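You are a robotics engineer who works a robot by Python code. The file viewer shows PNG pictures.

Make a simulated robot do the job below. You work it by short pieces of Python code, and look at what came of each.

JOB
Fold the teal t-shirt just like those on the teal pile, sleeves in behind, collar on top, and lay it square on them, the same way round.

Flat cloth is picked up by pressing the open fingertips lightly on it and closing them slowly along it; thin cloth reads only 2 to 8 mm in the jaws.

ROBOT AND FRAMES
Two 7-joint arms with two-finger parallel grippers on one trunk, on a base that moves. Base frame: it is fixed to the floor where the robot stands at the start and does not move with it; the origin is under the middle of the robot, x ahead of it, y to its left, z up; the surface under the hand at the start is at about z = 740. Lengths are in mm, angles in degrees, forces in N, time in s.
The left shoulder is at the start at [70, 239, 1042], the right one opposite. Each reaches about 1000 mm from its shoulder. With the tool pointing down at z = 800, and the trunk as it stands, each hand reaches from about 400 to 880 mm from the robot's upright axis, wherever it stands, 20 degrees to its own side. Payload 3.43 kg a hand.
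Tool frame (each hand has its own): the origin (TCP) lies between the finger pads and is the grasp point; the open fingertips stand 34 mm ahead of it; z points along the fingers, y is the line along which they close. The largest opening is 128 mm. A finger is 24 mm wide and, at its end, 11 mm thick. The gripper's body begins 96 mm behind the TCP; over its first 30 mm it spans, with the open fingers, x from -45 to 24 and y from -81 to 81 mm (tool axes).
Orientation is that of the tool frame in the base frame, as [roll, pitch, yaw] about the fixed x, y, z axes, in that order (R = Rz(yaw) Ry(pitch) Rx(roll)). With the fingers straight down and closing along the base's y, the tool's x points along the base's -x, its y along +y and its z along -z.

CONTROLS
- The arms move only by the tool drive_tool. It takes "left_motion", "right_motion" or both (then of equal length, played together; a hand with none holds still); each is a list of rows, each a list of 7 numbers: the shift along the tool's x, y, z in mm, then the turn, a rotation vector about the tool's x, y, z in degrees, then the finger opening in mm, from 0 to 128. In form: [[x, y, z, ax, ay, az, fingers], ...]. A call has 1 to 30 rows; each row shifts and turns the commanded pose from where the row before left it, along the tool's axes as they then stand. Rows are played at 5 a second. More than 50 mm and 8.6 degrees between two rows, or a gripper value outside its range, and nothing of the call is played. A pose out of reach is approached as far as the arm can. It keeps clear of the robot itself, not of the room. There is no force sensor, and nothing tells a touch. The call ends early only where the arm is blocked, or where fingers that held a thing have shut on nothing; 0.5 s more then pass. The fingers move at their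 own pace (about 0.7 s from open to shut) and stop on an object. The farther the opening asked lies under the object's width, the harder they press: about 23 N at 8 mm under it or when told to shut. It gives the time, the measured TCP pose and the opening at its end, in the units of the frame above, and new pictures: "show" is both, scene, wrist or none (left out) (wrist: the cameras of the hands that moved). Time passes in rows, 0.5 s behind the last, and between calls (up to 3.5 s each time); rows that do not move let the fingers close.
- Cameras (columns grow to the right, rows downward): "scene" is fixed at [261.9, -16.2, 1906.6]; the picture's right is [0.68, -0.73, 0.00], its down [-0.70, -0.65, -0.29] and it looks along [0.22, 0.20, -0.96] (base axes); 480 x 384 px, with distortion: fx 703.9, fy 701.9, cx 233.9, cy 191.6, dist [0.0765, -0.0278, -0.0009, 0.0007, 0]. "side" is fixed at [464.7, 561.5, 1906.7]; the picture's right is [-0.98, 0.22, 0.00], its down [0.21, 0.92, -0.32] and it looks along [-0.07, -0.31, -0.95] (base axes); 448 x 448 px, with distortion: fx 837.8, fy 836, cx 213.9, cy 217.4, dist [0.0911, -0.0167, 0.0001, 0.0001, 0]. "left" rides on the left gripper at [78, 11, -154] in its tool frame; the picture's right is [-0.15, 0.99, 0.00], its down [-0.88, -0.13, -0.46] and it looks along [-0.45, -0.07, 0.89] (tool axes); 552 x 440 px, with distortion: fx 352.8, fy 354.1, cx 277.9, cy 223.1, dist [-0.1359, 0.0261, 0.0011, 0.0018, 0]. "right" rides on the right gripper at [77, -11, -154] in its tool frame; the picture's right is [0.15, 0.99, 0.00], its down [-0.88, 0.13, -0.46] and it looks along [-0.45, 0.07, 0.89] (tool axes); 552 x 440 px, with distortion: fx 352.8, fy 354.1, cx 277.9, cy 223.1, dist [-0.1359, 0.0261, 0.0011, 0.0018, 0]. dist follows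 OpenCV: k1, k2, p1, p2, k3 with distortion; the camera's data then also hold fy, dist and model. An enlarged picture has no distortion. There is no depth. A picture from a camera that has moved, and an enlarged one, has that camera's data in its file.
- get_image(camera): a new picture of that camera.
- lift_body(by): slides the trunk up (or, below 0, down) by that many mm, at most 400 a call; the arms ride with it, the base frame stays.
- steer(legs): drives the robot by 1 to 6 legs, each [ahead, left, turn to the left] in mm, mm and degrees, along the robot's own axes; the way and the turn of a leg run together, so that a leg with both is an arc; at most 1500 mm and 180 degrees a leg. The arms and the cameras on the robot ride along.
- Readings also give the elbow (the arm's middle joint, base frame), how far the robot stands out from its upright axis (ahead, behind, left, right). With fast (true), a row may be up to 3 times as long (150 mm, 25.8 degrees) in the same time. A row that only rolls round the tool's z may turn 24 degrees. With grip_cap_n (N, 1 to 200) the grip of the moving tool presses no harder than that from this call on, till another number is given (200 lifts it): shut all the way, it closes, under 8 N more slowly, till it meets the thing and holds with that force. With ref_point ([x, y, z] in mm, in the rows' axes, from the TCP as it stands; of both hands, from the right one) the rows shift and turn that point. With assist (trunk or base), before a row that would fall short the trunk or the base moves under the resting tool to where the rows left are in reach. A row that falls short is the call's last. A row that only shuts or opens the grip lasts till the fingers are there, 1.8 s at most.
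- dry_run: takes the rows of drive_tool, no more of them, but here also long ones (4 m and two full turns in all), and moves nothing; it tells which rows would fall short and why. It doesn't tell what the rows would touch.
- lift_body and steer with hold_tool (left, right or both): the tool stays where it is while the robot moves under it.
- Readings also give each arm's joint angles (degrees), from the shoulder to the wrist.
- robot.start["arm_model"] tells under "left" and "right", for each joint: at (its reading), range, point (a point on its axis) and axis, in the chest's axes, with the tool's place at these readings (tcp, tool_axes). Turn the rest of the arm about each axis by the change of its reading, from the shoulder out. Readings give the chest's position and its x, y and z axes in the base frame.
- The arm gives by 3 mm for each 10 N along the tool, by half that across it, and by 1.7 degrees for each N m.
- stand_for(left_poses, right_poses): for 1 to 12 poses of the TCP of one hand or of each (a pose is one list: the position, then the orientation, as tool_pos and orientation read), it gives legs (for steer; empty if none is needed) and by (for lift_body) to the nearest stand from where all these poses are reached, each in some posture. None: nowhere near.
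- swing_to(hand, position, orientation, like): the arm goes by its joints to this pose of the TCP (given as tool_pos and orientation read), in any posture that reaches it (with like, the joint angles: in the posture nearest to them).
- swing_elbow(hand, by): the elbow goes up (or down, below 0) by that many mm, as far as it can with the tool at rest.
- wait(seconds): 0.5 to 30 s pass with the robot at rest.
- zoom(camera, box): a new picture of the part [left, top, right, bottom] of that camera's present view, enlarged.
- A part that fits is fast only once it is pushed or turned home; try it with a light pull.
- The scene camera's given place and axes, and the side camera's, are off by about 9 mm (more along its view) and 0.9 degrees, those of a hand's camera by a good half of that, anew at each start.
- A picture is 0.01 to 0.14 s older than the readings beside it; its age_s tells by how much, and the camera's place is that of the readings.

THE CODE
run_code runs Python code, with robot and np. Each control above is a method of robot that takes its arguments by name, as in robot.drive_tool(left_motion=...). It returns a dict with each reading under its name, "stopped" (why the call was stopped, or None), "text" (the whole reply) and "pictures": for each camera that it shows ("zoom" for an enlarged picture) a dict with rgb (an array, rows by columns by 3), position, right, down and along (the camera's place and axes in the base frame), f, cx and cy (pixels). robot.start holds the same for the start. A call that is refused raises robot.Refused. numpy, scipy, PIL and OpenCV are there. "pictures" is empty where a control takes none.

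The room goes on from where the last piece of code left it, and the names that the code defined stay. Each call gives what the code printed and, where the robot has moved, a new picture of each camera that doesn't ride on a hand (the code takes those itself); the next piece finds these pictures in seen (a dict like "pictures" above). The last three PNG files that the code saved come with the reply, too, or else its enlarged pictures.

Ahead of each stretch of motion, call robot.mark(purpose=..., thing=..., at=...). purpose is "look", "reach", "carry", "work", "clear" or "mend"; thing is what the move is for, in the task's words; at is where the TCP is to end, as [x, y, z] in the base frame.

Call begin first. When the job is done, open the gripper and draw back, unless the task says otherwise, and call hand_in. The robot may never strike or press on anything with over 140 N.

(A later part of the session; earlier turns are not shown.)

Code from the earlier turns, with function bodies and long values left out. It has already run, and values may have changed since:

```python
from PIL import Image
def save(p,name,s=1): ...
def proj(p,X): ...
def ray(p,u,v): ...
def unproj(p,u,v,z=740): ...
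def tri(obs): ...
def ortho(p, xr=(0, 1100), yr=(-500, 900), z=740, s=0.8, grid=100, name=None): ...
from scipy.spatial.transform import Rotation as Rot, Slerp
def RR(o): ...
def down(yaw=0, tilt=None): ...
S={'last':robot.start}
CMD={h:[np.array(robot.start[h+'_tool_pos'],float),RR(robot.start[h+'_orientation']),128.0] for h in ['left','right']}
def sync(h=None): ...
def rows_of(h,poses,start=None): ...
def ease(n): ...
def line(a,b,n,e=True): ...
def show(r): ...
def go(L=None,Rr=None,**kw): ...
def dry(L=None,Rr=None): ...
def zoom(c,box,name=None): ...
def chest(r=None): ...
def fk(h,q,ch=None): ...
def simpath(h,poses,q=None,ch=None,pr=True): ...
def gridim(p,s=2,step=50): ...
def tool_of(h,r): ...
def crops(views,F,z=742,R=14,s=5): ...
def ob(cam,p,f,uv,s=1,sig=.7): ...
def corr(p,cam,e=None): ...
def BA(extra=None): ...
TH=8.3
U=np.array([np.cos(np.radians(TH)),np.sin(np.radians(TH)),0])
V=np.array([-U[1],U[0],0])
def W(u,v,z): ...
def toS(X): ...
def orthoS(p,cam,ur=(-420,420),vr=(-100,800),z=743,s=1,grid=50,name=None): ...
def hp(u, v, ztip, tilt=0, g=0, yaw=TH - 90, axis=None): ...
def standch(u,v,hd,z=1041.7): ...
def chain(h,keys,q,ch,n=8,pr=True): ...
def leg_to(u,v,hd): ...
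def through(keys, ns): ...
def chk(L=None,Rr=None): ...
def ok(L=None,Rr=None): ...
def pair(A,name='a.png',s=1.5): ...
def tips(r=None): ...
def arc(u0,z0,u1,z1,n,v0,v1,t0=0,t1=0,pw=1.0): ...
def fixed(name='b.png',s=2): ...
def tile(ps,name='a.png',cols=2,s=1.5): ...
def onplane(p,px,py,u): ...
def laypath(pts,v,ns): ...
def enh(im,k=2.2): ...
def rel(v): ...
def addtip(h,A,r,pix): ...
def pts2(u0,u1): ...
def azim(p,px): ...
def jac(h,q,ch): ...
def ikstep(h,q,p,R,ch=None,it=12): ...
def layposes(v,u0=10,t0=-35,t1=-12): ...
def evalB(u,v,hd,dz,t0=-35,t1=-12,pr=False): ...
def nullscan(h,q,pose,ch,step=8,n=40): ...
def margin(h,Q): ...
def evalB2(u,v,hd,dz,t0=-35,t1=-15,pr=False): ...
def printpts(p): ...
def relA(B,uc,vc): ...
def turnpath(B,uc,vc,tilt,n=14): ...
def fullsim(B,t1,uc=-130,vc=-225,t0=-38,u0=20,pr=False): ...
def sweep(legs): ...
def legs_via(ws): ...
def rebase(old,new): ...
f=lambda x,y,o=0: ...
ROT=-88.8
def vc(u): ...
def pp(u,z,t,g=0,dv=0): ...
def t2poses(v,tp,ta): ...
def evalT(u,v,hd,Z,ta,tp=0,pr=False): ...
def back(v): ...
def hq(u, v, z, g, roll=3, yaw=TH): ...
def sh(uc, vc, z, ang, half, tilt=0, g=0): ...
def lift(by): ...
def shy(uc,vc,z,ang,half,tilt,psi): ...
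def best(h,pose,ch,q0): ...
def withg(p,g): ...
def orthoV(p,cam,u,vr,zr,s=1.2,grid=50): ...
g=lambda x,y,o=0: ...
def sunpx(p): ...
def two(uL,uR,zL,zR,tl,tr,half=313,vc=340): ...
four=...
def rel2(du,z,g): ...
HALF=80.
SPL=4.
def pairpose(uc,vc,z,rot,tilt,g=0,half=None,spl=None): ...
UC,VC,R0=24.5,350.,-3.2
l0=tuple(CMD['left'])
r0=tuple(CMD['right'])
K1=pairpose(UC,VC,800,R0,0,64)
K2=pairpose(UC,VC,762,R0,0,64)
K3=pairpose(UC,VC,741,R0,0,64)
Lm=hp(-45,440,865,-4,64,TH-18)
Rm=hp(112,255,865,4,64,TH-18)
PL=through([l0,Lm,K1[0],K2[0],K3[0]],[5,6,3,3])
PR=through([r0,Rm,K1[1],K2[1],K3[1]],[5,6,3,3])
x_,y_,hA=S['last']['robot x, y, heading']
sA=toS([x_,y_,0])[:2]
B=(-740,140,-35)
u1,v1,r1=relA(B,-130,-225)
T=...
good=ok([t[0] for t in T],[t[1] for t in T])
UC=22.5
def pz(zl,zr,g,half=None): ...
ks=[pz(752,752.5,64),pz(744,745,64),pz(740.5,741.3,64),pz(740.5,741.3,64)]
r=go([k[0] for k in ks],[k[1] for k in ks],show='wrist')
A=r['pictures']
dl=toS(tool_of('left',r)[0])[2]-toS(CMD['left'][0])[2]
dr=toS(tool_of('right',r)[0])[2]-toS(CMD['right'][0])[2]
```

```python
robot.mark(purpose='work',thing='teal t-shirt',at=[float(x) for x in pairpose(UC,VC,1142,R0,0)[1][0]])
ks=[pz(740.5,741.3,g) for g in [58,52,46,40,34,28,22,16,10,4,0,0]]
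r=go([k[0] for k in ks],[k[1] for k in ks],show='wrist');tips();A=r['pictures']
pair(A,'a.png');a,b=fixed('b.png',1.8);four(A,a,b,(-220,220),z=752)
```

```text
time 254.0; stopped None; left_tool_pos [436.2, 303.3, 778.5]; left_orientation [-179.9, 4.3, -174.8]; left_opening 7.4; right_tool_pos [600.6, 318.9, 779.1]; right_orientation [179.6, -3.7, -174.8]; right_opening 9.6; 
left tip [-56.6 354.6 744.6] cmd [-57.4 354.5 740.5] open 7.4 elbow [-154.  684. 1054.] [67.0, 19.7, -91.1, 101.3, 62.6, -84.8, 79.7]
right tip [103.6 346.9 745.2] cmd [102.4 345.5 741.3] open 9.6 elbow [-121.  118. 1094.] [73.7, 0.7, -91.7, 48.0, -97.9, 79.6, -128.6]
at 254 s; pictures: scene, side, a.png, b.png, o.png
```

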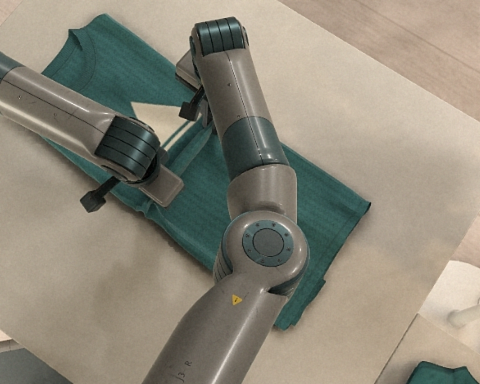

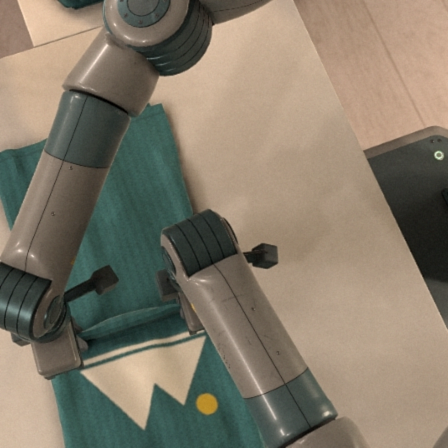

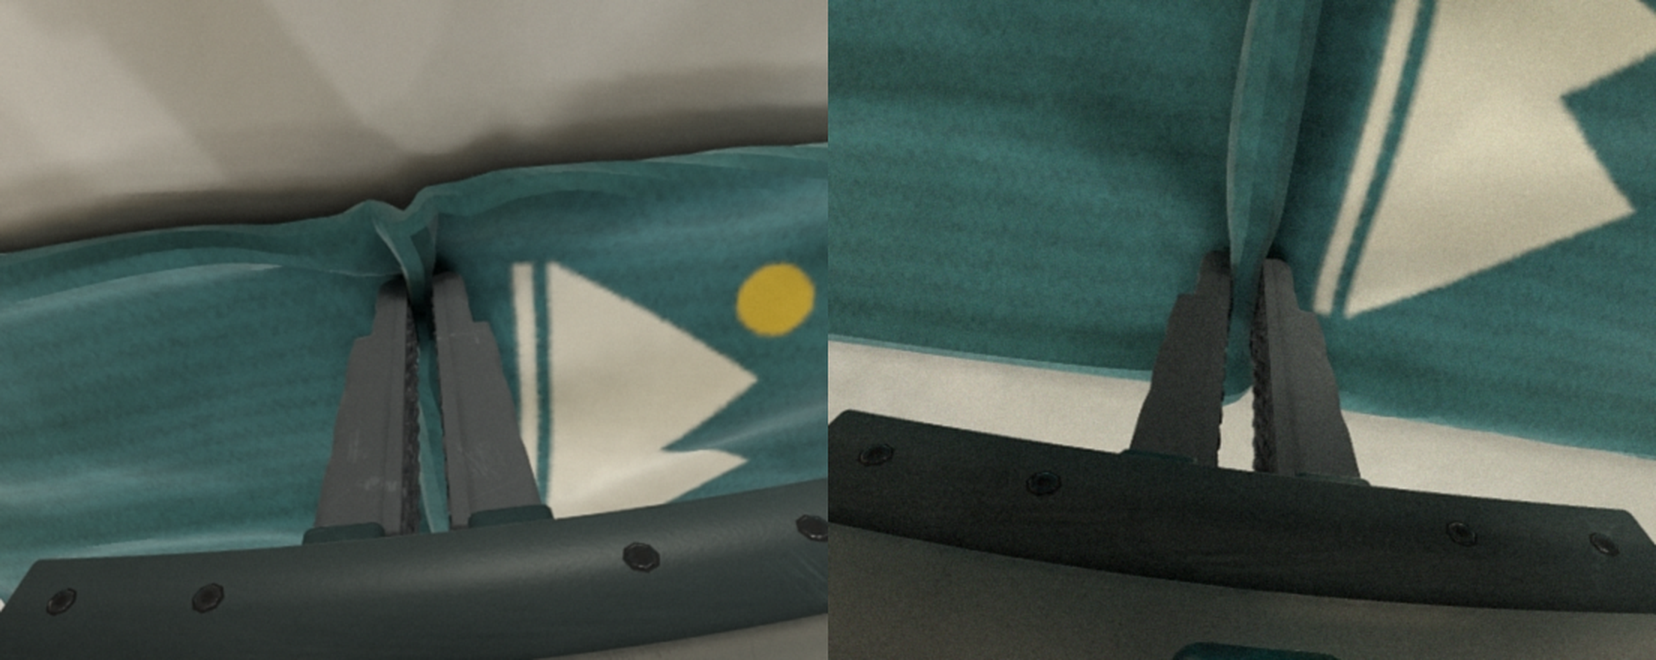

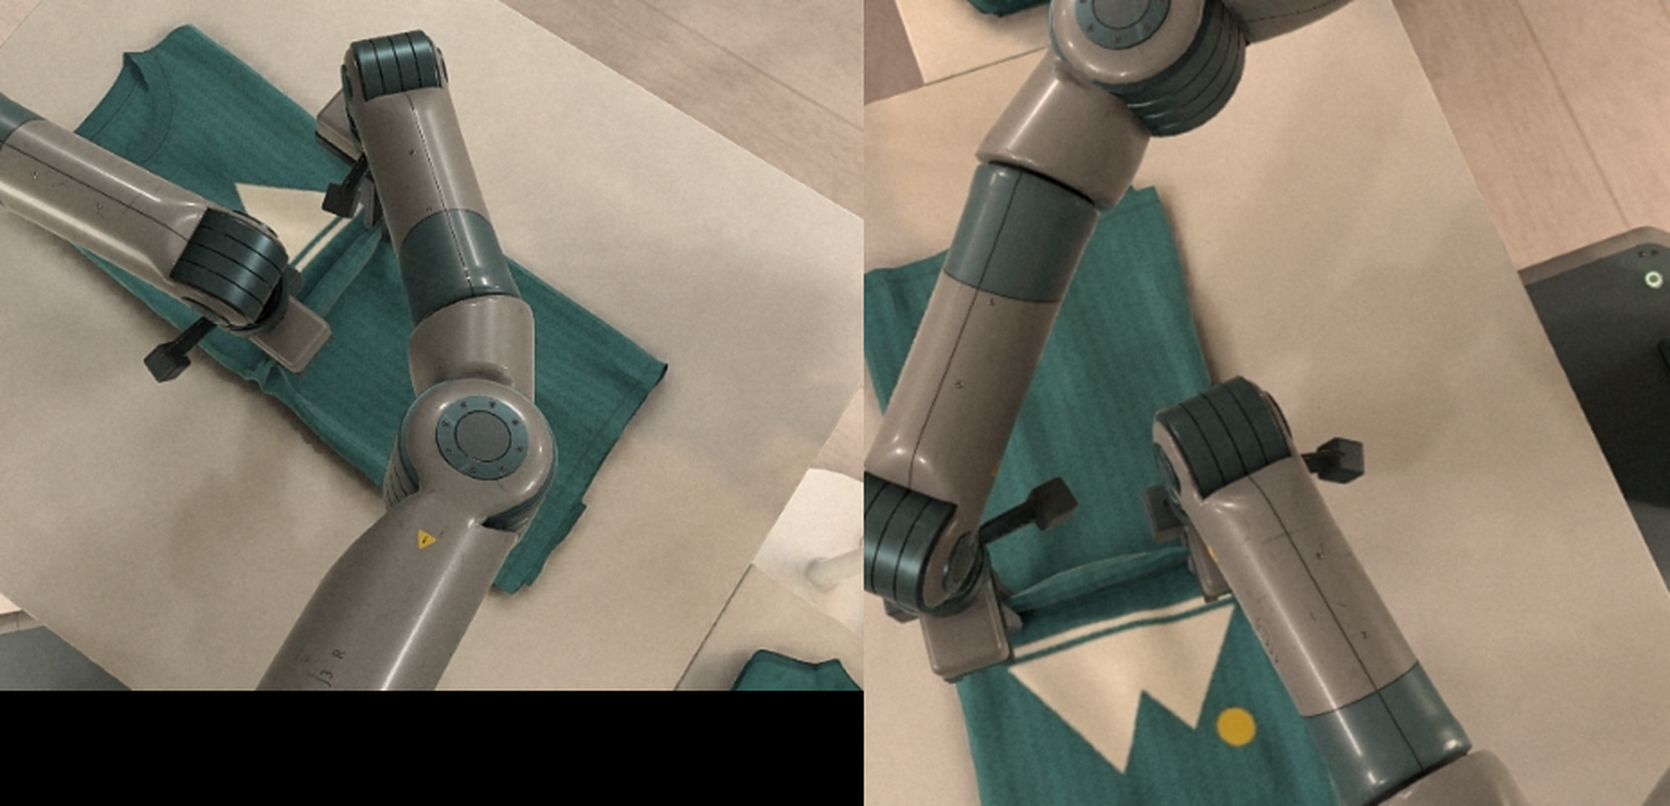

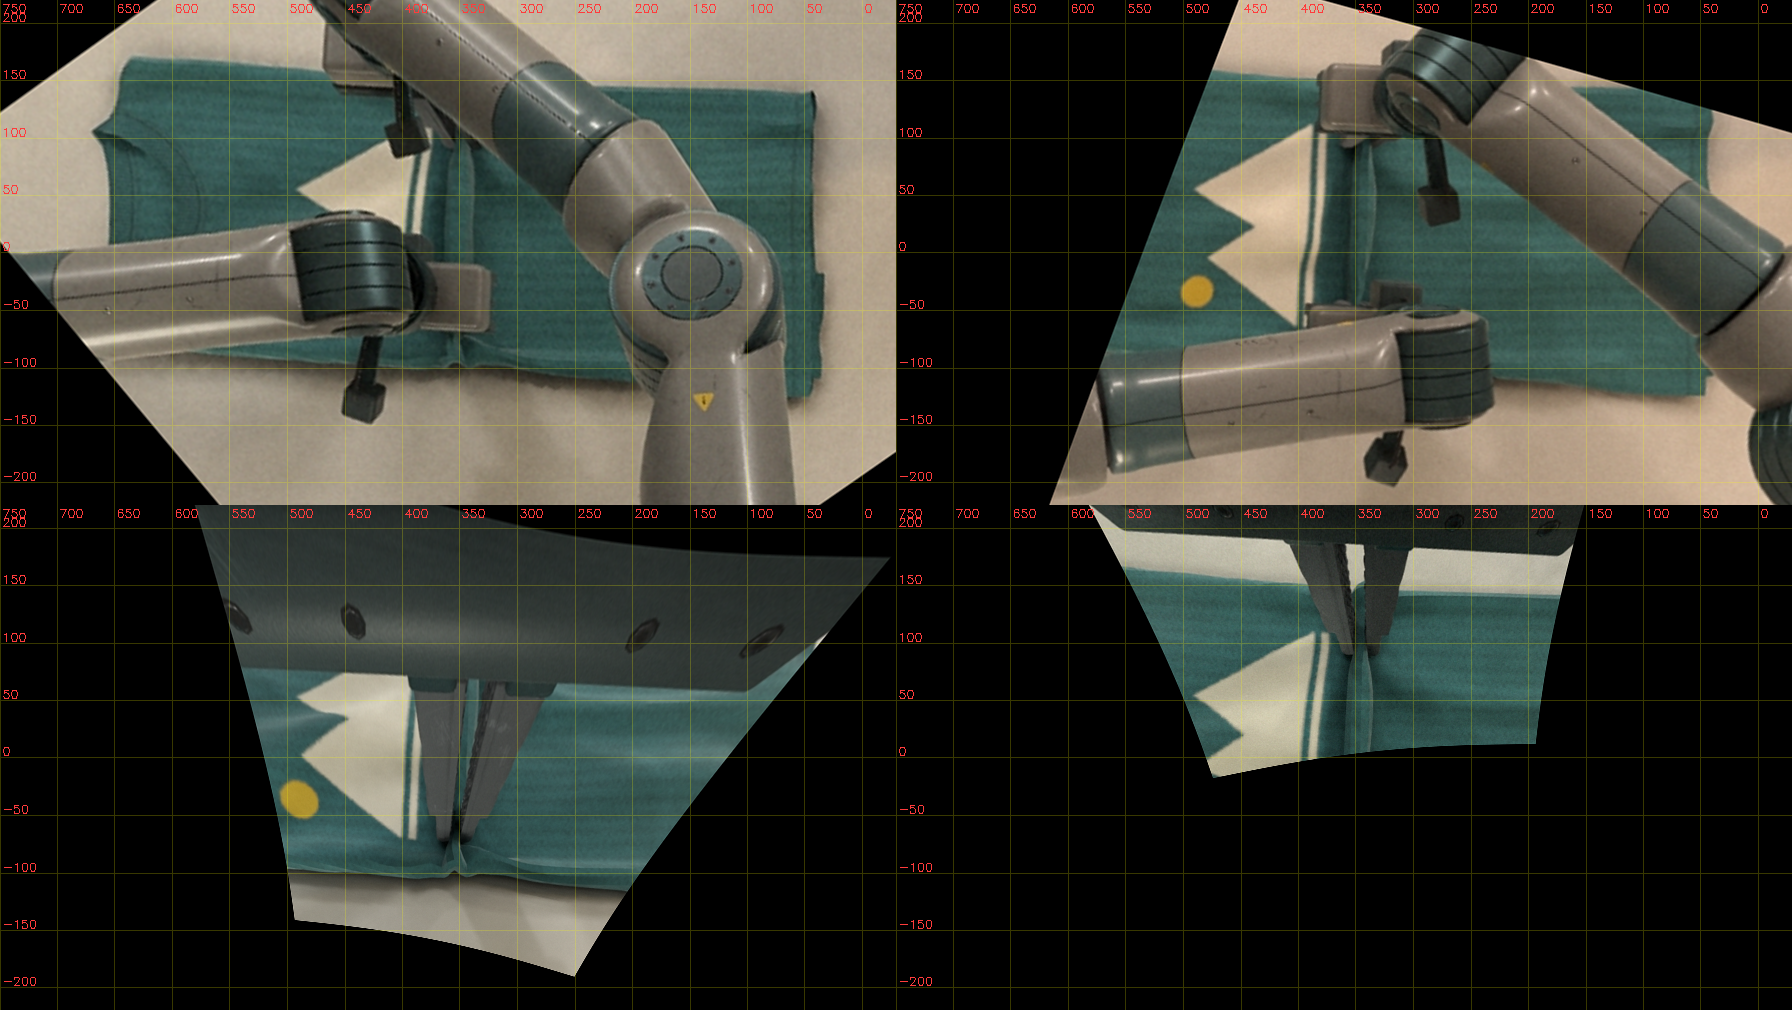

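```python
HALF=82.
l0=tuple(CMD['left']);r0=tuple(CMD['right'])
K1=pairpose(UC,VC,760,R0,0,0,81);K2=pairpose(UC,VC,850,R0,0,0)
PL=through([l0,K1[0],K2[0]],[2,5]);PR=through([r0,K1[1],K2[1]],[2,5])
r=go(PL,PR,show='wrist');tips();A=r['pictures'];pair(A,'a.png');a,b=fixed('b.png',1.8)
```

```text
time 256.0; stopped None; left_tool_pos [433.9, 302.8, 883.2]; left_orientation [179.8, 4.0, -174.8]; left_opening 7.1; right_tool_pos [602.3, 317.3, 882.6]; right_orientation [179.9, -3.8, -174.9]; right_opening 7.8; 
left tip [-59.1 354.6 849.3] cmd [-59.4 354.6 850. ] open 7.1 elbow [-135.  688. 1110.] [74.9, 20.4, -85.8, 108.1, 71.8, -93.0, 83.3]
right tip [105.  344.9 848.7] cmd [104.4 345.4 850. ] open 7.8 elbow [-108.   93. 1152.] [81.5, 4.2, -89.2, 57.3, -94.2, 87.4, -123.4]
at 256 s; pictures: scene, side, a.png, b.png
```

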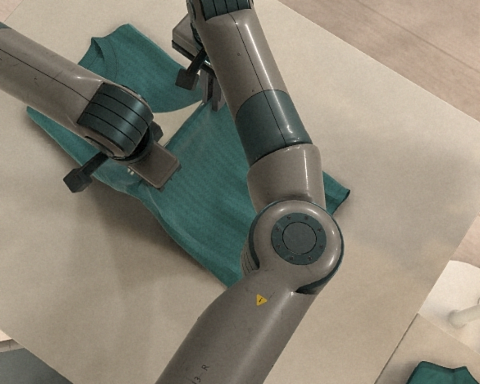

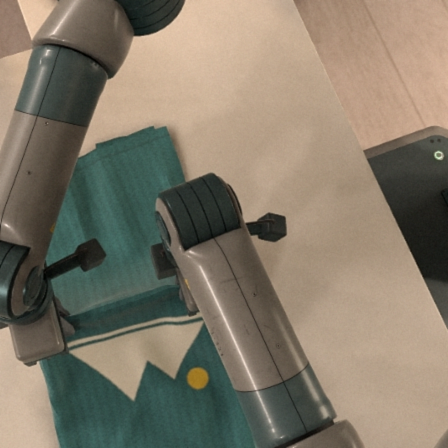

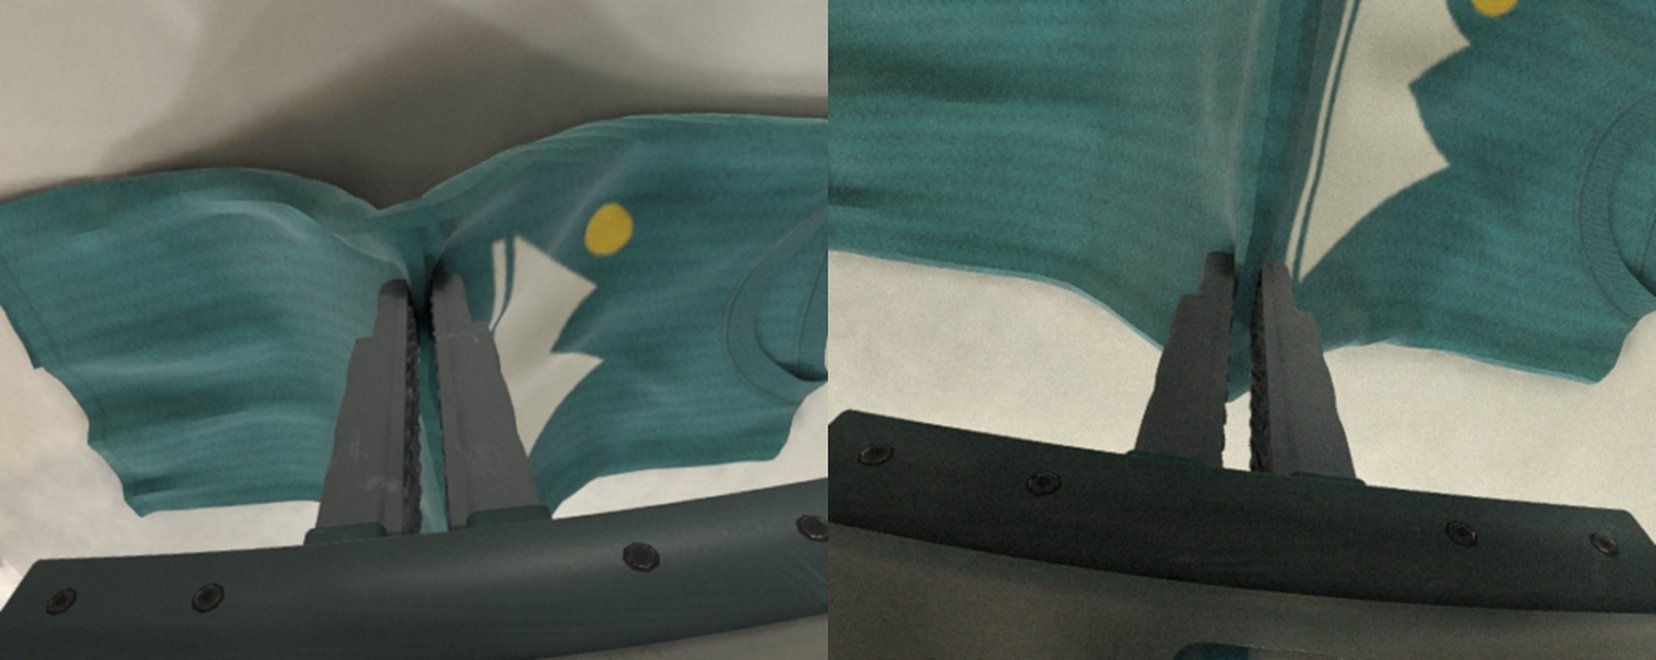

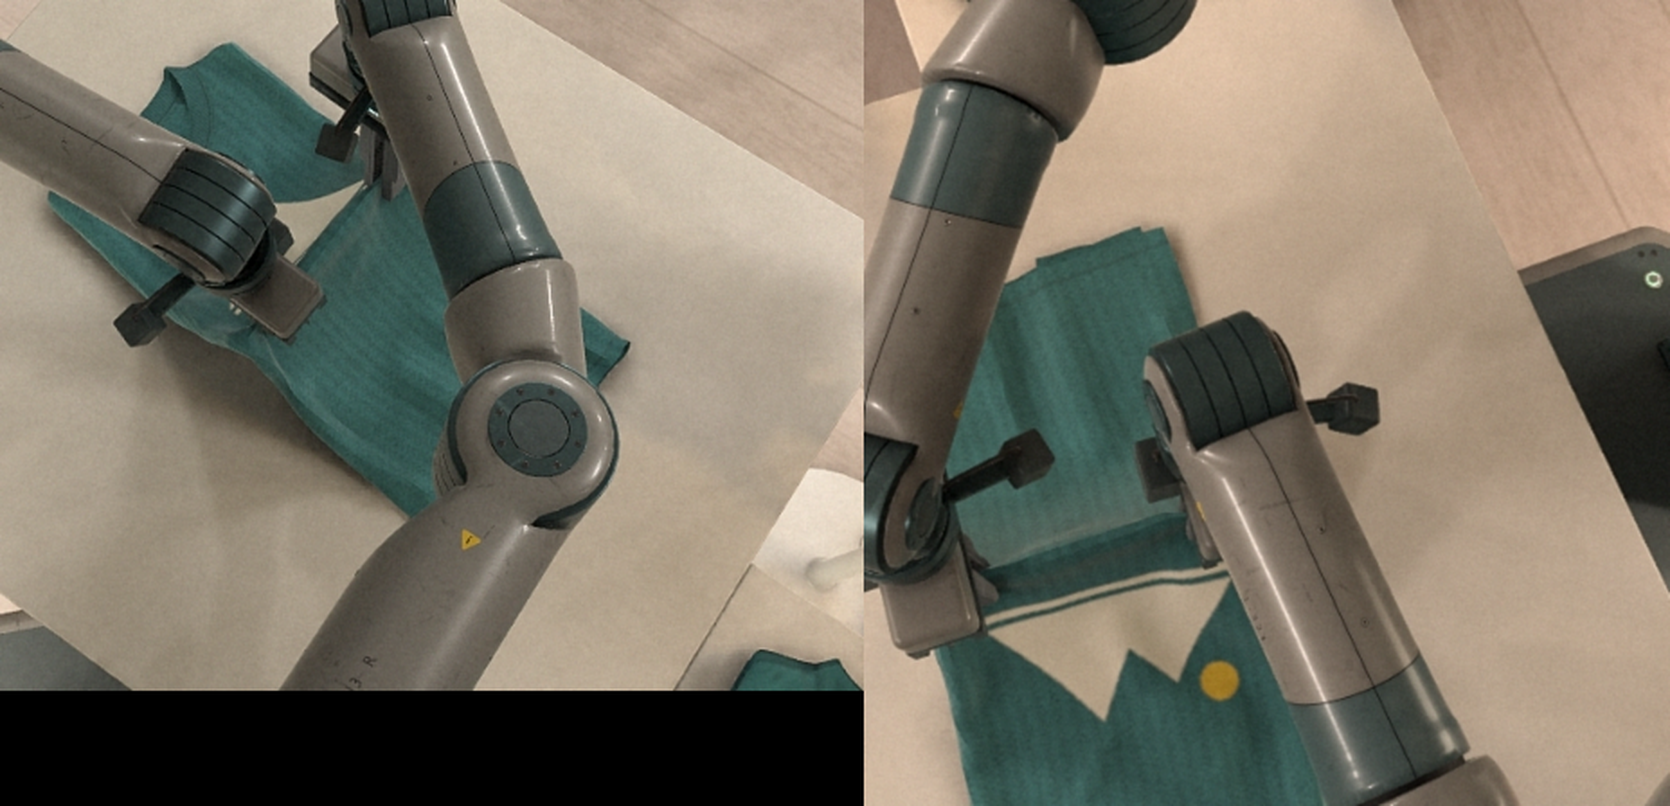

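```python
l0=tuple(CMD['left']);r0=tuple(CMD['right'])
K2=pairpose(UC,VC,996,R0,0,0)
PL=line(l0,K2[0],8);PR=line(r0,K2[1],8)
if ok(PL,PR):
    r=go(PL,PR);tips()
    lift(146)
    a,b=fixed('b.png',1.8)
    A={h:robot.get_image(camera=h)['pictures'][h] for h in ['left','right']};pair(A,'a.png')
```

```text
every row is in reach
time 258.3; stopped None; left_tool_pos [433.4, 302.9, 1028.8]; left_orientation [179.8, 4.1, -174.8]; left_opening 7.1; right_tool_pos [601.5, 316.8, 1028.5]; right_orientation [179.9, -3.9, -174.9]; right_opening 7.8; 
left tip [-59.5 354.8 994.9] cmd [-59.4 354.6 996. ] open 7.1 elbow [-121.  687. 1217.] [89.5, 20.1, -81.1, 109.5, 88.1, -98.3, 85.7]
right tip [104.1 344.5 994.6] cmd [104.4 345.4 996. ] open 7.8 elbow [-103.   87. 1234.] [92.2, 4.8, -84.7, 59.4, -87.8, 97.6, -121.6]
None 146.89999999999986 [-91.4, 200.6, 1361.6]
left tip [ -58.2  355.2 1141.1] cmd [ -59.4  354.6 1142.9] open 7.1 elbow [-121.  687. 1362.] [89.3, 20.1, -80.9, 109.5, 88.0, -98.5, 85.6]
right tip [ 105.3  344.8 1140.5] cmd [ 104.4  345.4 1142.9] open 7.8 elbow [-103.   88. 1380.] [92.0, 4.8, -84.5, 59.4, -88.1, 97.7, -121.5]
at 262 s; pictures: scene, side, b.png, a.png
```

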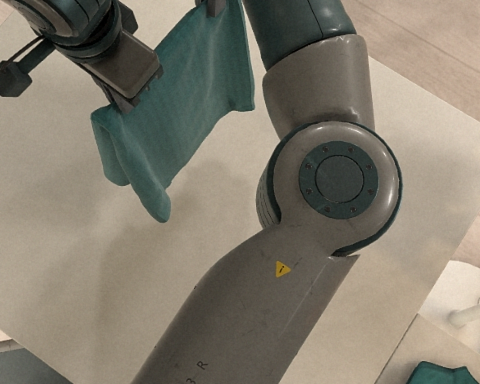

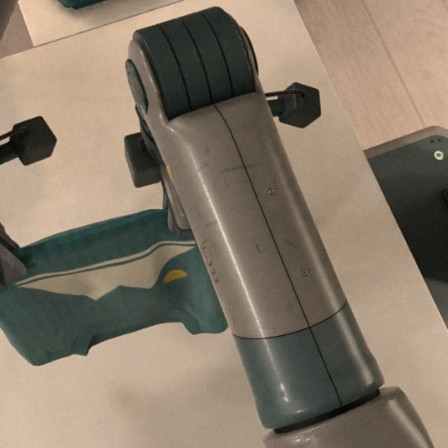

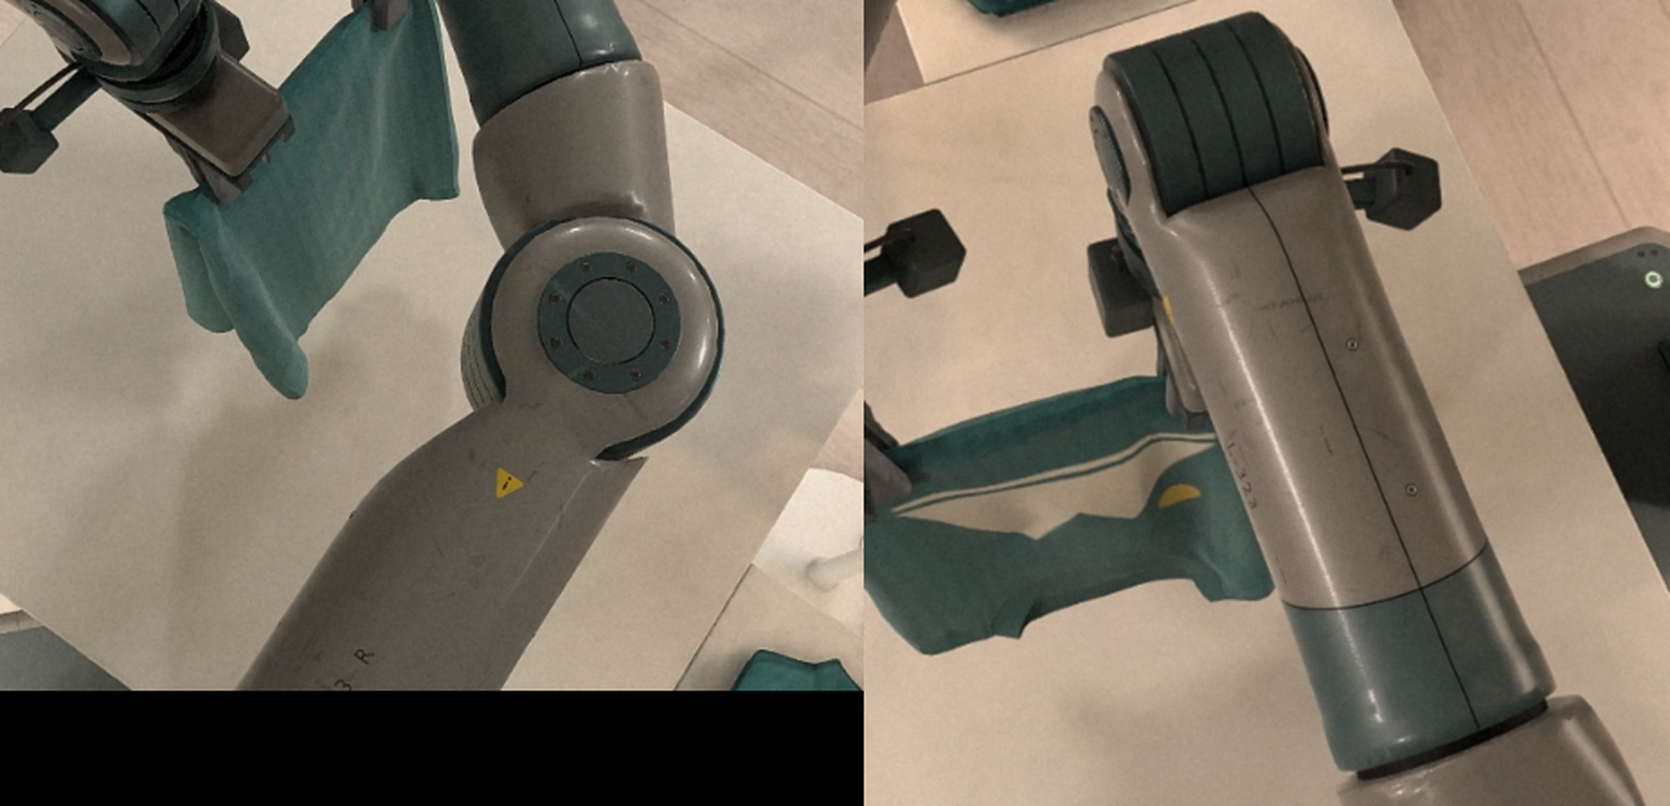

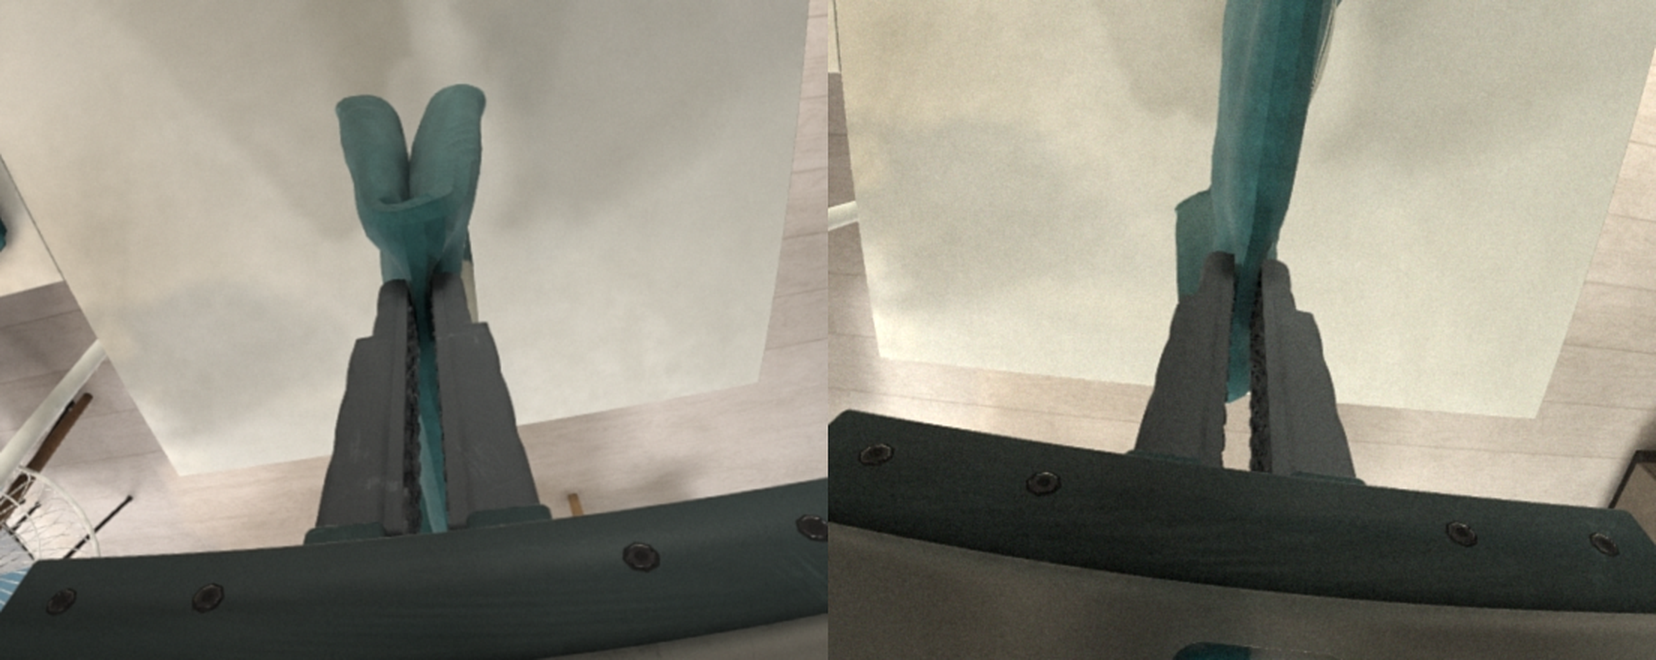

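```python
pa=corr(a,'scene');pb=corr(b,'side');pl=corr(A['left'],'left');pr=corr(A['right'],'right')
for nm,ob in dict(hem_near=[(pa,*g(298,398)),(pl,*f(345,97))],sh_near=[(pa,*g(205,330)),(pl,*f(470,85)),(pb,*g(1268,597,864))],hem_far=[(pa,*g(458,197)),(pr,*f(1176,208,828))]).items():
    X,e=tri(ob);print(nm,toS(X).round(),np.round(e,1))
for nm,(x,y,z) in dict(sh_far=(928,655,838),tip_far=(1019,638,812),tip_near=(1212,601,812),sh_near=(1268,597,838)).items():
    print(nm,toS(unproj(pb,*g(x,y,864),z=z)).round())
for nm,(x,y,z) in dict(hem_near=(298,398,832),hem_far=(458,197,832)).items():
    print(nm,toS(unproj(pa,*g(x,y),z=z)).round())
z1=zoom('scene',(70,0,280,240));z2=zoom('side',(0,190,250,390));z3=zoom('left',(190,40,370,200))
tile([dict(rgb=enh(np.asarray(z['rgb']),1.5)) for z in (z1,z2,z3)],'a.png',2,1.5)
```

```text
hem_near [-100.  299.  809.] [4.3 4.3]
sh_near [-88. 413. 786.] [0.5 2.  1.7]
hem_far [135. 285. 842.] [0.7 0.7]
sh_far [153. 376. 838.]
tip_far [ 92. 381. 812.]
tip_near [-46. 405. 812.]
sh_near [-83. 421. 838.]
hem_near [-100.  294.  832.]
hem_far [139. 286. 832.]
at 262 s; pictures: a.png
```

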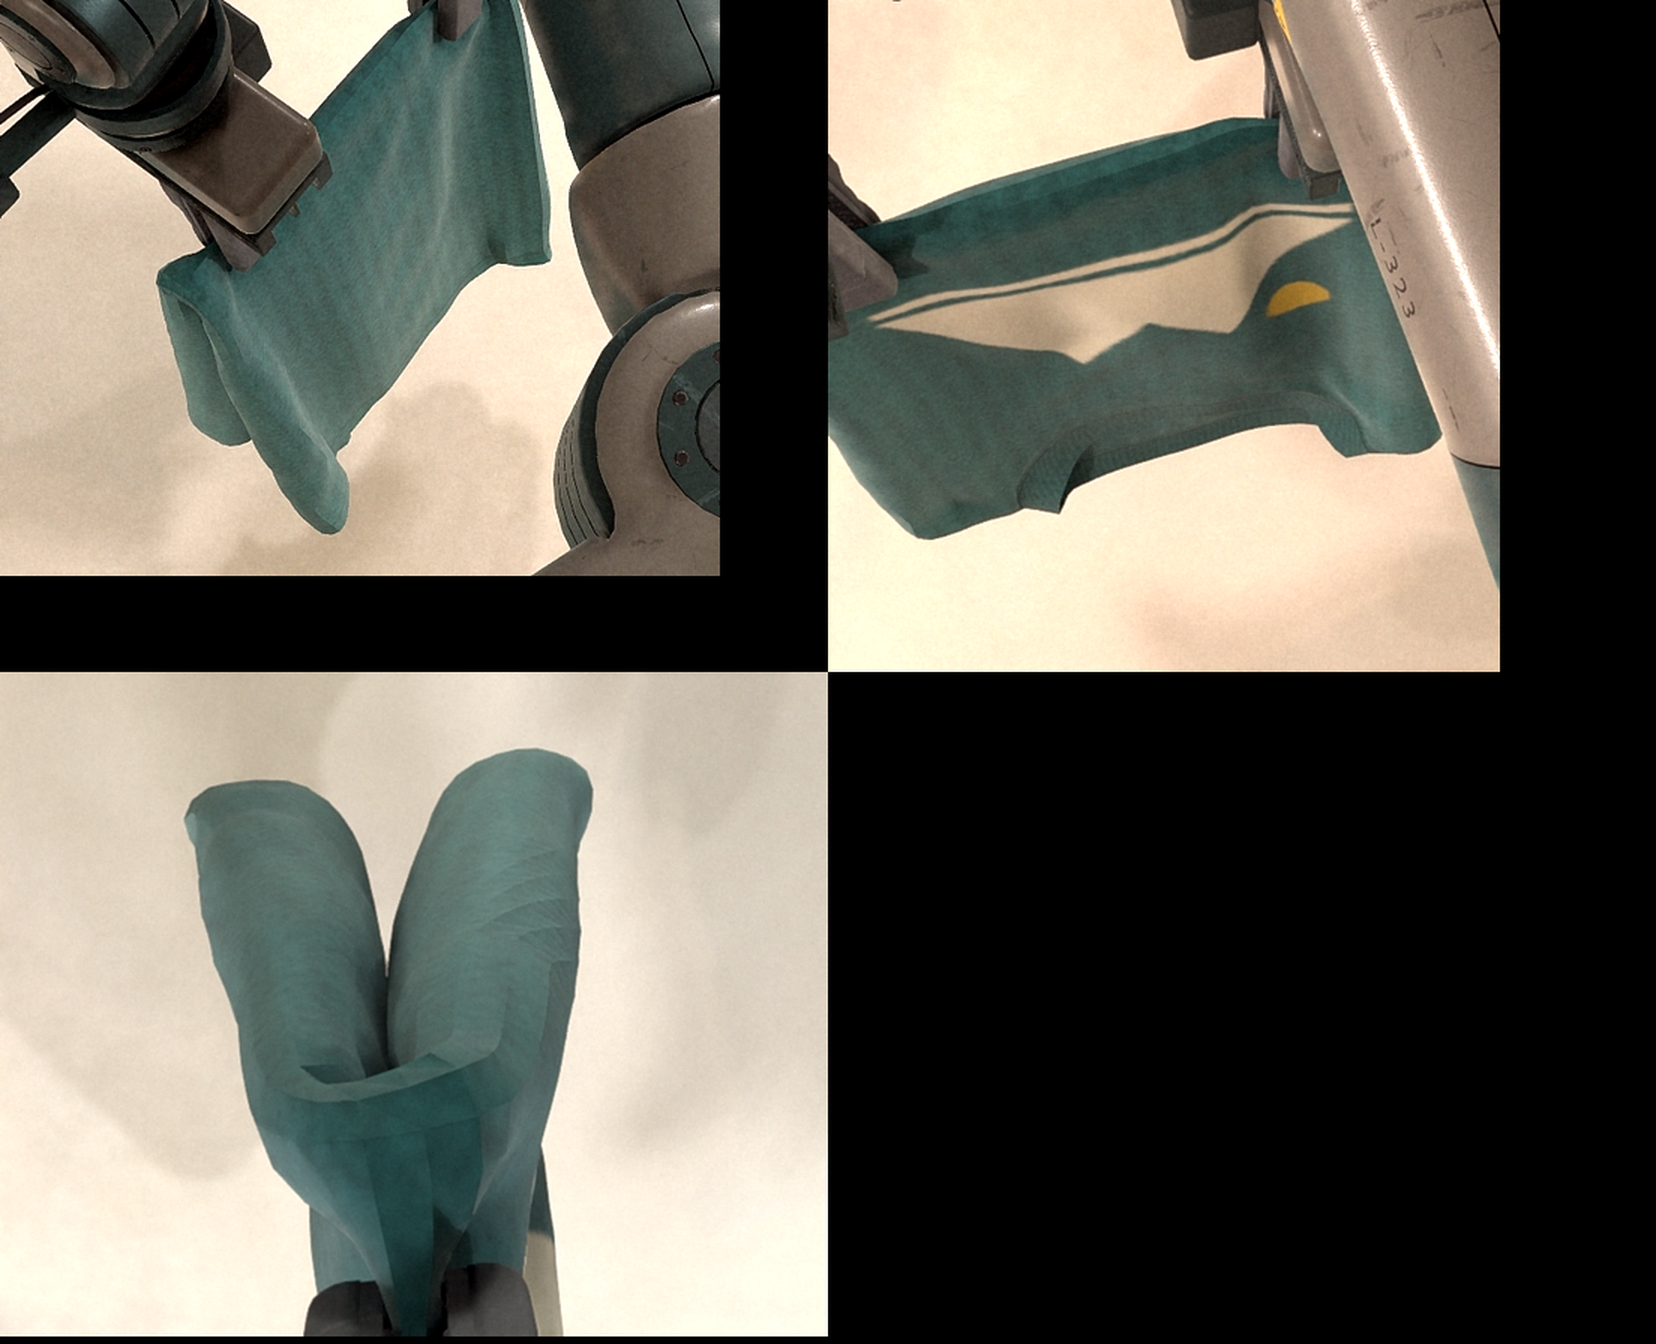

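```python
x_,y_,hA=S['last']['robot x, y, heading'];sA=toS([x_,y_,0])[:2]
u1,v1,r1=relA(B,-130,-225)
ps=[pairpose(UC+(u1-UC)*t,VC+(v1-VC)*t,1143,R0+(r1-R0)*t,-38*t) for t in ease(16)]
PL=[p[0] for p in ps];PR=[p[1] for p in ps]
chk(PL,PR)
if ok(PL,PR):
    robot.mark(purpose='carry',thing='teal t-shirt',at=[float(x) for x in pairpose(-346,-302,796,ROT,-29)[1][0]])
    r=go(PL,PR);tips()
    ez=S['last']['right_elbow'][2]
    r=robot.swing_elbow(hand='right',by=float(1126-ez));S['last']=r;print(r['stopped']);tips()
    legs=legs_via([(-745,250,-16),B]);print(legs);sweep(legs)
```

```text
left 16 step 10.4 5.0 elbow v 673.0 701.0 q [  90.   18. -100.  106.   60. -105.   33.] [ 97.  22. -81. 112.  88. -99.  83.]
right 16 step 5.6 5.0 elbow v -86.0 86.0 q [  81.    5.  -84.   58. -113.   64. -121.] [ 92.  28. -77.  95. -87.  97. -59.]
every row is in reach
time 265.5; stopped None; left_tool_pos [522.9, 400.6, 1168.1]; left_orientation [141.9, 3.2, 130.8]; left_opening 6.8; right_tool_pos [638.7, 276.5, 1167.4]; right_orientation [141.7, -3.1, 136.2]; right_opening 7.8; 
left tip [  59.2  448.6 1141.4] cmd [  59.3  448.5 1143. ] open 6.8 elbow [-131.  696. 1436.] [101.6, 21.3, -105.2, 112.9, 62.3, -95.0, 35.8]
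right tip [ 153.1  313.1 1140.8] cmd [ 153.6  314.3 1143. ] open 7.8 elbow [-145.  -89. 1305.] [80.5, 28.9, -76.7, 95.8, -113.8, 64.2, -58.9]
None
left tip [  59.2  448.4 1141.4] cmd [  59.3  448.5 1143. ] open 6.8 elbow [-131.  694. 1439.] [102.1, 21.1, -105.9, 113.0, 62.6, -94.4, 36.2]
right tip [ 153.9  313.3 1140.6] cmd [ 153.6  314.3 1143. ] open 7.8 elbow [-175.   54. 1125.] [52.6, 6.9, -26.1, 95.6, -142.3, 99.0, -85.0]
[[-130.61002263762214, -98.54223398302874, -16.1], [52.107573585828526, -97.5783109218043, -19.0]]
[-619.  317.] -2 [136. 275.] [-201.   27.] 599.0
[-636.  306.] -4 [117. 237.] [-229.    1.] 565.0
[-653.  295.] -6 [ 97. 199.] [-257.  -24.] 534.0
[-671.  285.] -8 [ 76. 163.] [-286.  -48.] 505.0
[-689.  275.] -10 [ 53. 127.] [-316.  -71.] 480.0
[-707.  266.] -12 [29. 92.] [-347.  -93.] 458.0
[-726.  258.] -14 [ 4. 58.] [-378. -113.] 441.0
[-745.  250.] -16 [-23.  25.] [-411. -133.] 429.0
[-742.  236.] -18 [-30. -18.] [-424. -160.] 400.0
[-740.  223.] -21 [-39. -61.] [-439. -187.] 376.0
[-739.  209.] -23 [ -50. -104.] [-454. -212.] 357.0
[-738.  195.] -26 [ -63. -146.] [-471. -238.] 345.0
[-738.  181.] -28 [ -77. -188.] [-489. -262.] 340.0
[-738.  168.] -30 [ -93. -228.] [-508. -286.] 342.0
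[-739.  154.] -33 [-111. -269.] [-528. -309.] 352.0
[-740.  140.] -35 [-130. -308.] [-548. -331.] 368.0
at 268 s; pictures: scene, side
```

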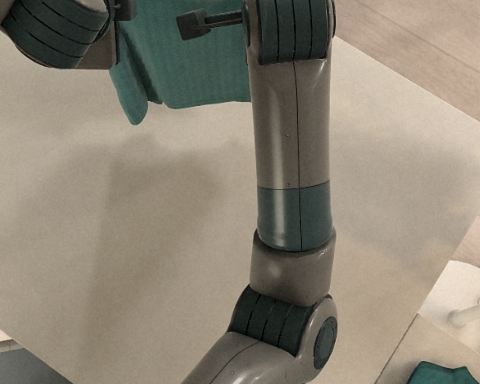

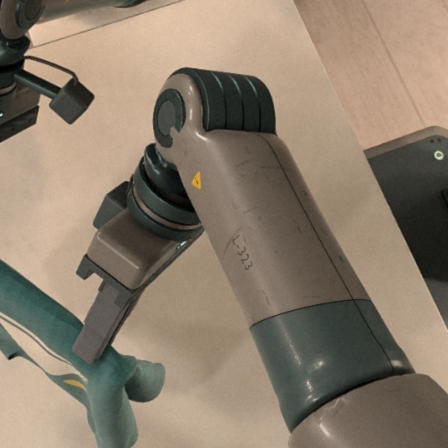

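```python
def layk(dv=0):
    return [pp(-10,1140,-44,dv=16+dv),pp(58,1118,-45,dv=dv),pp(42,1087,-44,dv=dv),pp(-30,1068,-42,dv=dv),pp(-105,1042,-39,dv=dv),pp(-185,972,-34,dv=dv),pp(-258,893,-30,dv=dv),pp(-312,833,-27,dv=dv),pp(-338,803,-25,dv=dv)]
ch=standch(B[0],B[1],TH+B[2],1361.6)
qL=np.array(S['last']['left_joint angles']);qR=np.array(S['last']['right_joint angles'])
chain('left',[k[0] for k in layk()],qL,ch);chain('right',[k[1] for k in layk()],qR,ch);
```

```text
left [ -35. -195. 1164.] [ 100.   18. -109.   90.   56.  -85.   23.] elb [-148.  140. 1423.] err 0.0
left [  32. -210. 1142.] [  96.   16. -111.   77.   54.  -77.   15.] elb [-150.  129. 1399.] err 0.0
left [  17. -210. 1111.] [  94.   16. -111.   78.   53.  -77.   18.] elb [-150.  125. 1384.] err 0.0
left [ -54. -212. 1093.] [  94.   15. -111.   87.   53.  -83.   26.] elb [-154.  116. 1379.] err 0.0
left [-128. -213. 1068.] [  92.   12. -110.   94.   55.  -88.   34.] elb [-162.   98. 1365.] err 0.0
left [-206. -215. 1000.] [  85.    8. -110.   96.   54.  -88.   42.] elb [-180.   72. 1317.] err 0.0
left [-277. -216.  922.] [  77.    3. -113.   94.   51.  -87.   48.] elb [-209.   48. 1258.] err 0.0
left [-329. -217.  863.] [  71.   -1. -114.   91.   48.  -86.   51.] elb [-239.   33. 1212.] err 0.0
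left [-354. -218.  834.] [  68.   -3. -115.   88.   47.  -84.   52.] elb [-254.   29. 1190.] err 0.0
right [ -32. -364. 1164.] [  63.    1.  -26.   62. -142.   77. -101.] elb [-495. -316. 1192.] err 0.0
right [  36. -378. 1142.] [  73.   -6.  -24.   30. -139.   61. -114.] elb [-447. -285. 1271.] err 0.0
right [  20. -379. 1111.] [  69.   -5.  -25.   36. -140.   62. -112.] elb [-460. -291. 1236.] err 0.0
right [ -51. -380. 1093.] [  57.    3.  -26.   62. -141.   74. -104.] elb [-517. -319. 1157.] err 0.0
right [-125. -382. 1068.] [  49.    9.  -25.   78. -141.   82. -100.] elb [-572. -336. 1108.] err 0.0
right [-202. -383. 1000.] [  40.   15.  -25.   88. -140.   85.  -99.] elb [-638. -341. 1061.] err 0.0
right [-273. -385.  922.] [  30.   20.  -25.   92. -140.   83. -100.] elb [-706. -336. 1025.] err 0.0
right [-326. -386.  863.] [  24.   23.  -25.   94. -140.   80. -102.] elb [-755. -328. 1008.] err 0.0
right [-351. -387.  834.] [  21.   24.  -25.   93. -140.   79. -103.] elb [-775. -325. 1002.] err 0.0
at 268 s; pictures: none, as the robot has not moved
```

```python
old=S['last']
r=robot.steer(legs=legs);S['last']=r;rebase(old,r);print(r['stopped'],r['robot x, y, heading'],toS([*r['robot x, y, heading'][:2],0]));tips()
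A={h:robot.get_image(camera=h)['pictures'][h] for h in ['left','right']}
pair(A,'a.png')
```

```text
None [-207.0, -6.9, -26.6] [-740.35171025  140.69585768    0.        ]
left tip [-127.8 -144.1 1141.9] cmd [-129.9 -141.2 1143. ] open 6.5 elbow [-147.  160. 1443.] [102.6, 19.9, -105.6, 113.9, 63.2, -96.0, 37.7]
right tip [-128.7 -309.1 1140.9] cmd [-129.6 -305.2 1143. ] open 7.4 elbow [-555. -336. 1121.] [51.9, 7.9, -25.4, 98.4, -141.6, 100.1, -84.4]
at 272 s; pictures: scene, side, a.png
```

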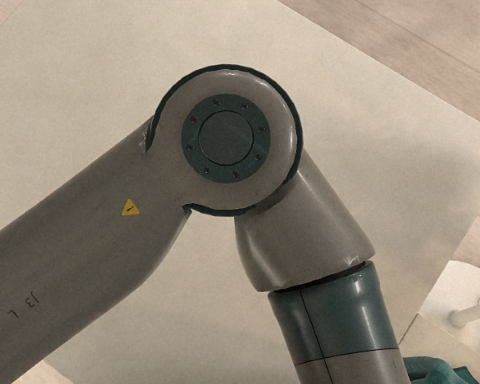

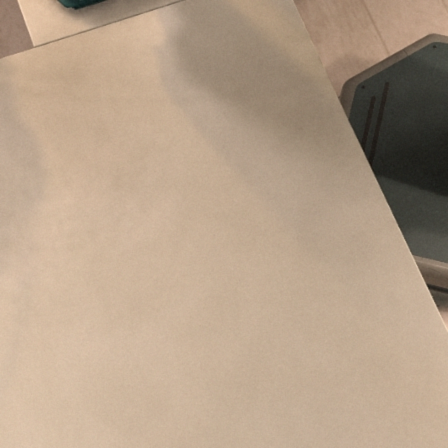

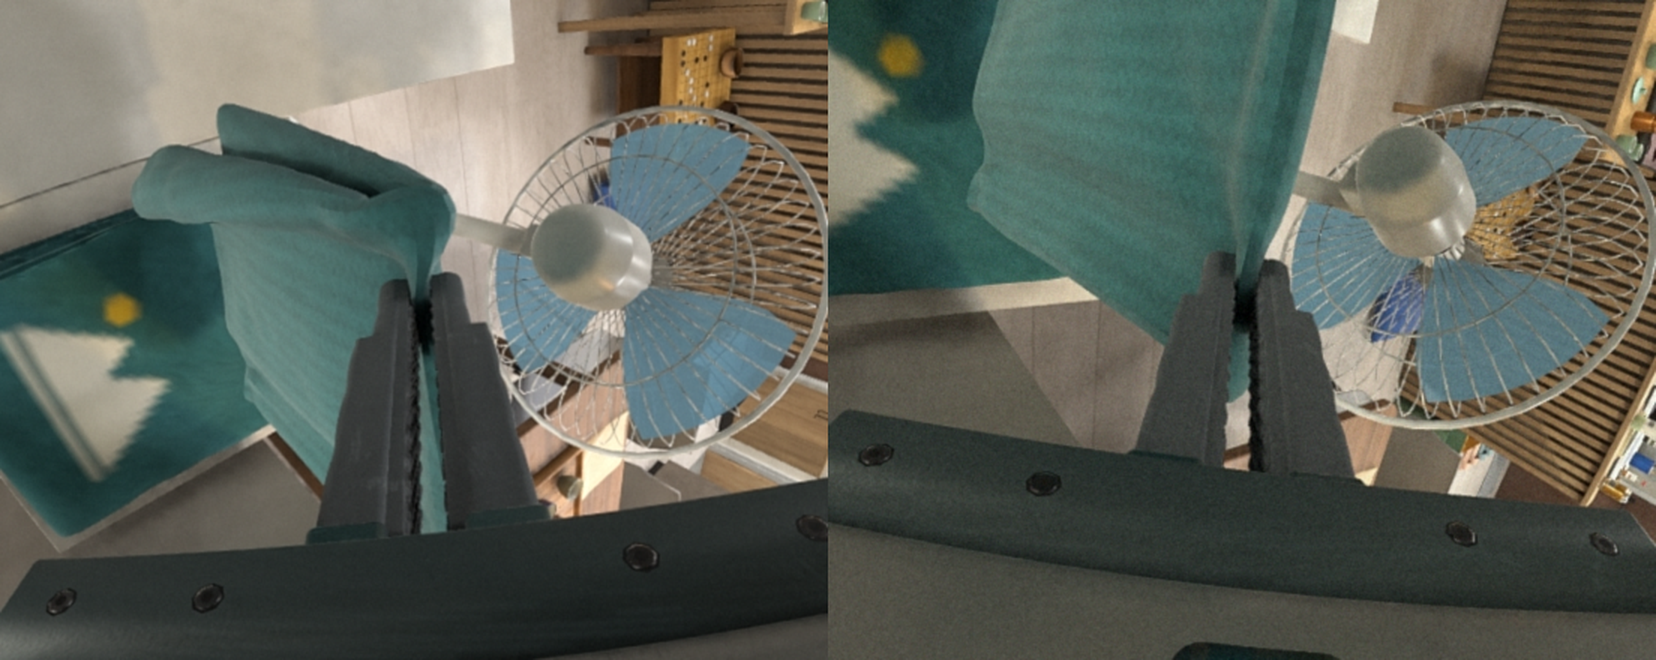

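```python
for h in CMD:
    m=np.array(S['last'][h+'_tool_pos']);CMD[h][0]=np.array([m[0],m[1],CMD[h][0][2]])
pl=corr(A['left'],'left');pr=corr(A['right'],'right')
X,e=tri([(pl,*f(121,310)),(pr,*f(899,56,828))]);print('pile sun',toS(X).round(1),np.round(e,1))
print(toS(unproj(pl,*f(121,310),z=777)).round(1),toS(unproj(pr,*f(899,56,828),z=777)).round(1))
X,e=tri([(pl,*f(246,397)),(pr,*f(968,205,828))]);print('hem right',toS(X).round(),np.round(e,1))
for nm,(x,y,z) in dict(hem_left=(150,160,828),hem_left_in=(135,205,828),sh_left=(225,105,835),hem_mid=(225,300,830)).items():
    print(nm,toS(unproj(pl,*f(x,y),z=z)).round())
for nm,(x,y) in dict(hem_mid=(975,95),hem_mid2=(995,10)).items(): print(nm,toS(unproj(pr,*f(x,y,828),z=830)).round())
X,e=tri([(pl,*f(575,250)),(pr,*f(1405,175,828))]);print('fan motor',toS(X).round(),np.round(e,1))
orthoS(A['left'],'left',ur=(-420,60),vr=(-500,-100),z=777,s=2,grid=20,name='o.png');
```

```text
pile sun [-207.2 -235.2  775.4] [1. 1.]
[-208.2 -234.5  777. ] [-206.4 -235.4  777. ]
hem right [-152. -344.  837.] [11.6 11.6]
hem_left [-145. -109.  828.]
hem_left_in [-168. -138.  828.]
sh_left [-74. -83. 835.]
hem_mid [-125. -245.  830.]
hem_mid [-157. -259.  830.]
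hem_mid2 [-145. -195.  830.]
fan motor [ 180. -272.  990.] [2.3 2.3]
at 272 s; pictures: o.png
```

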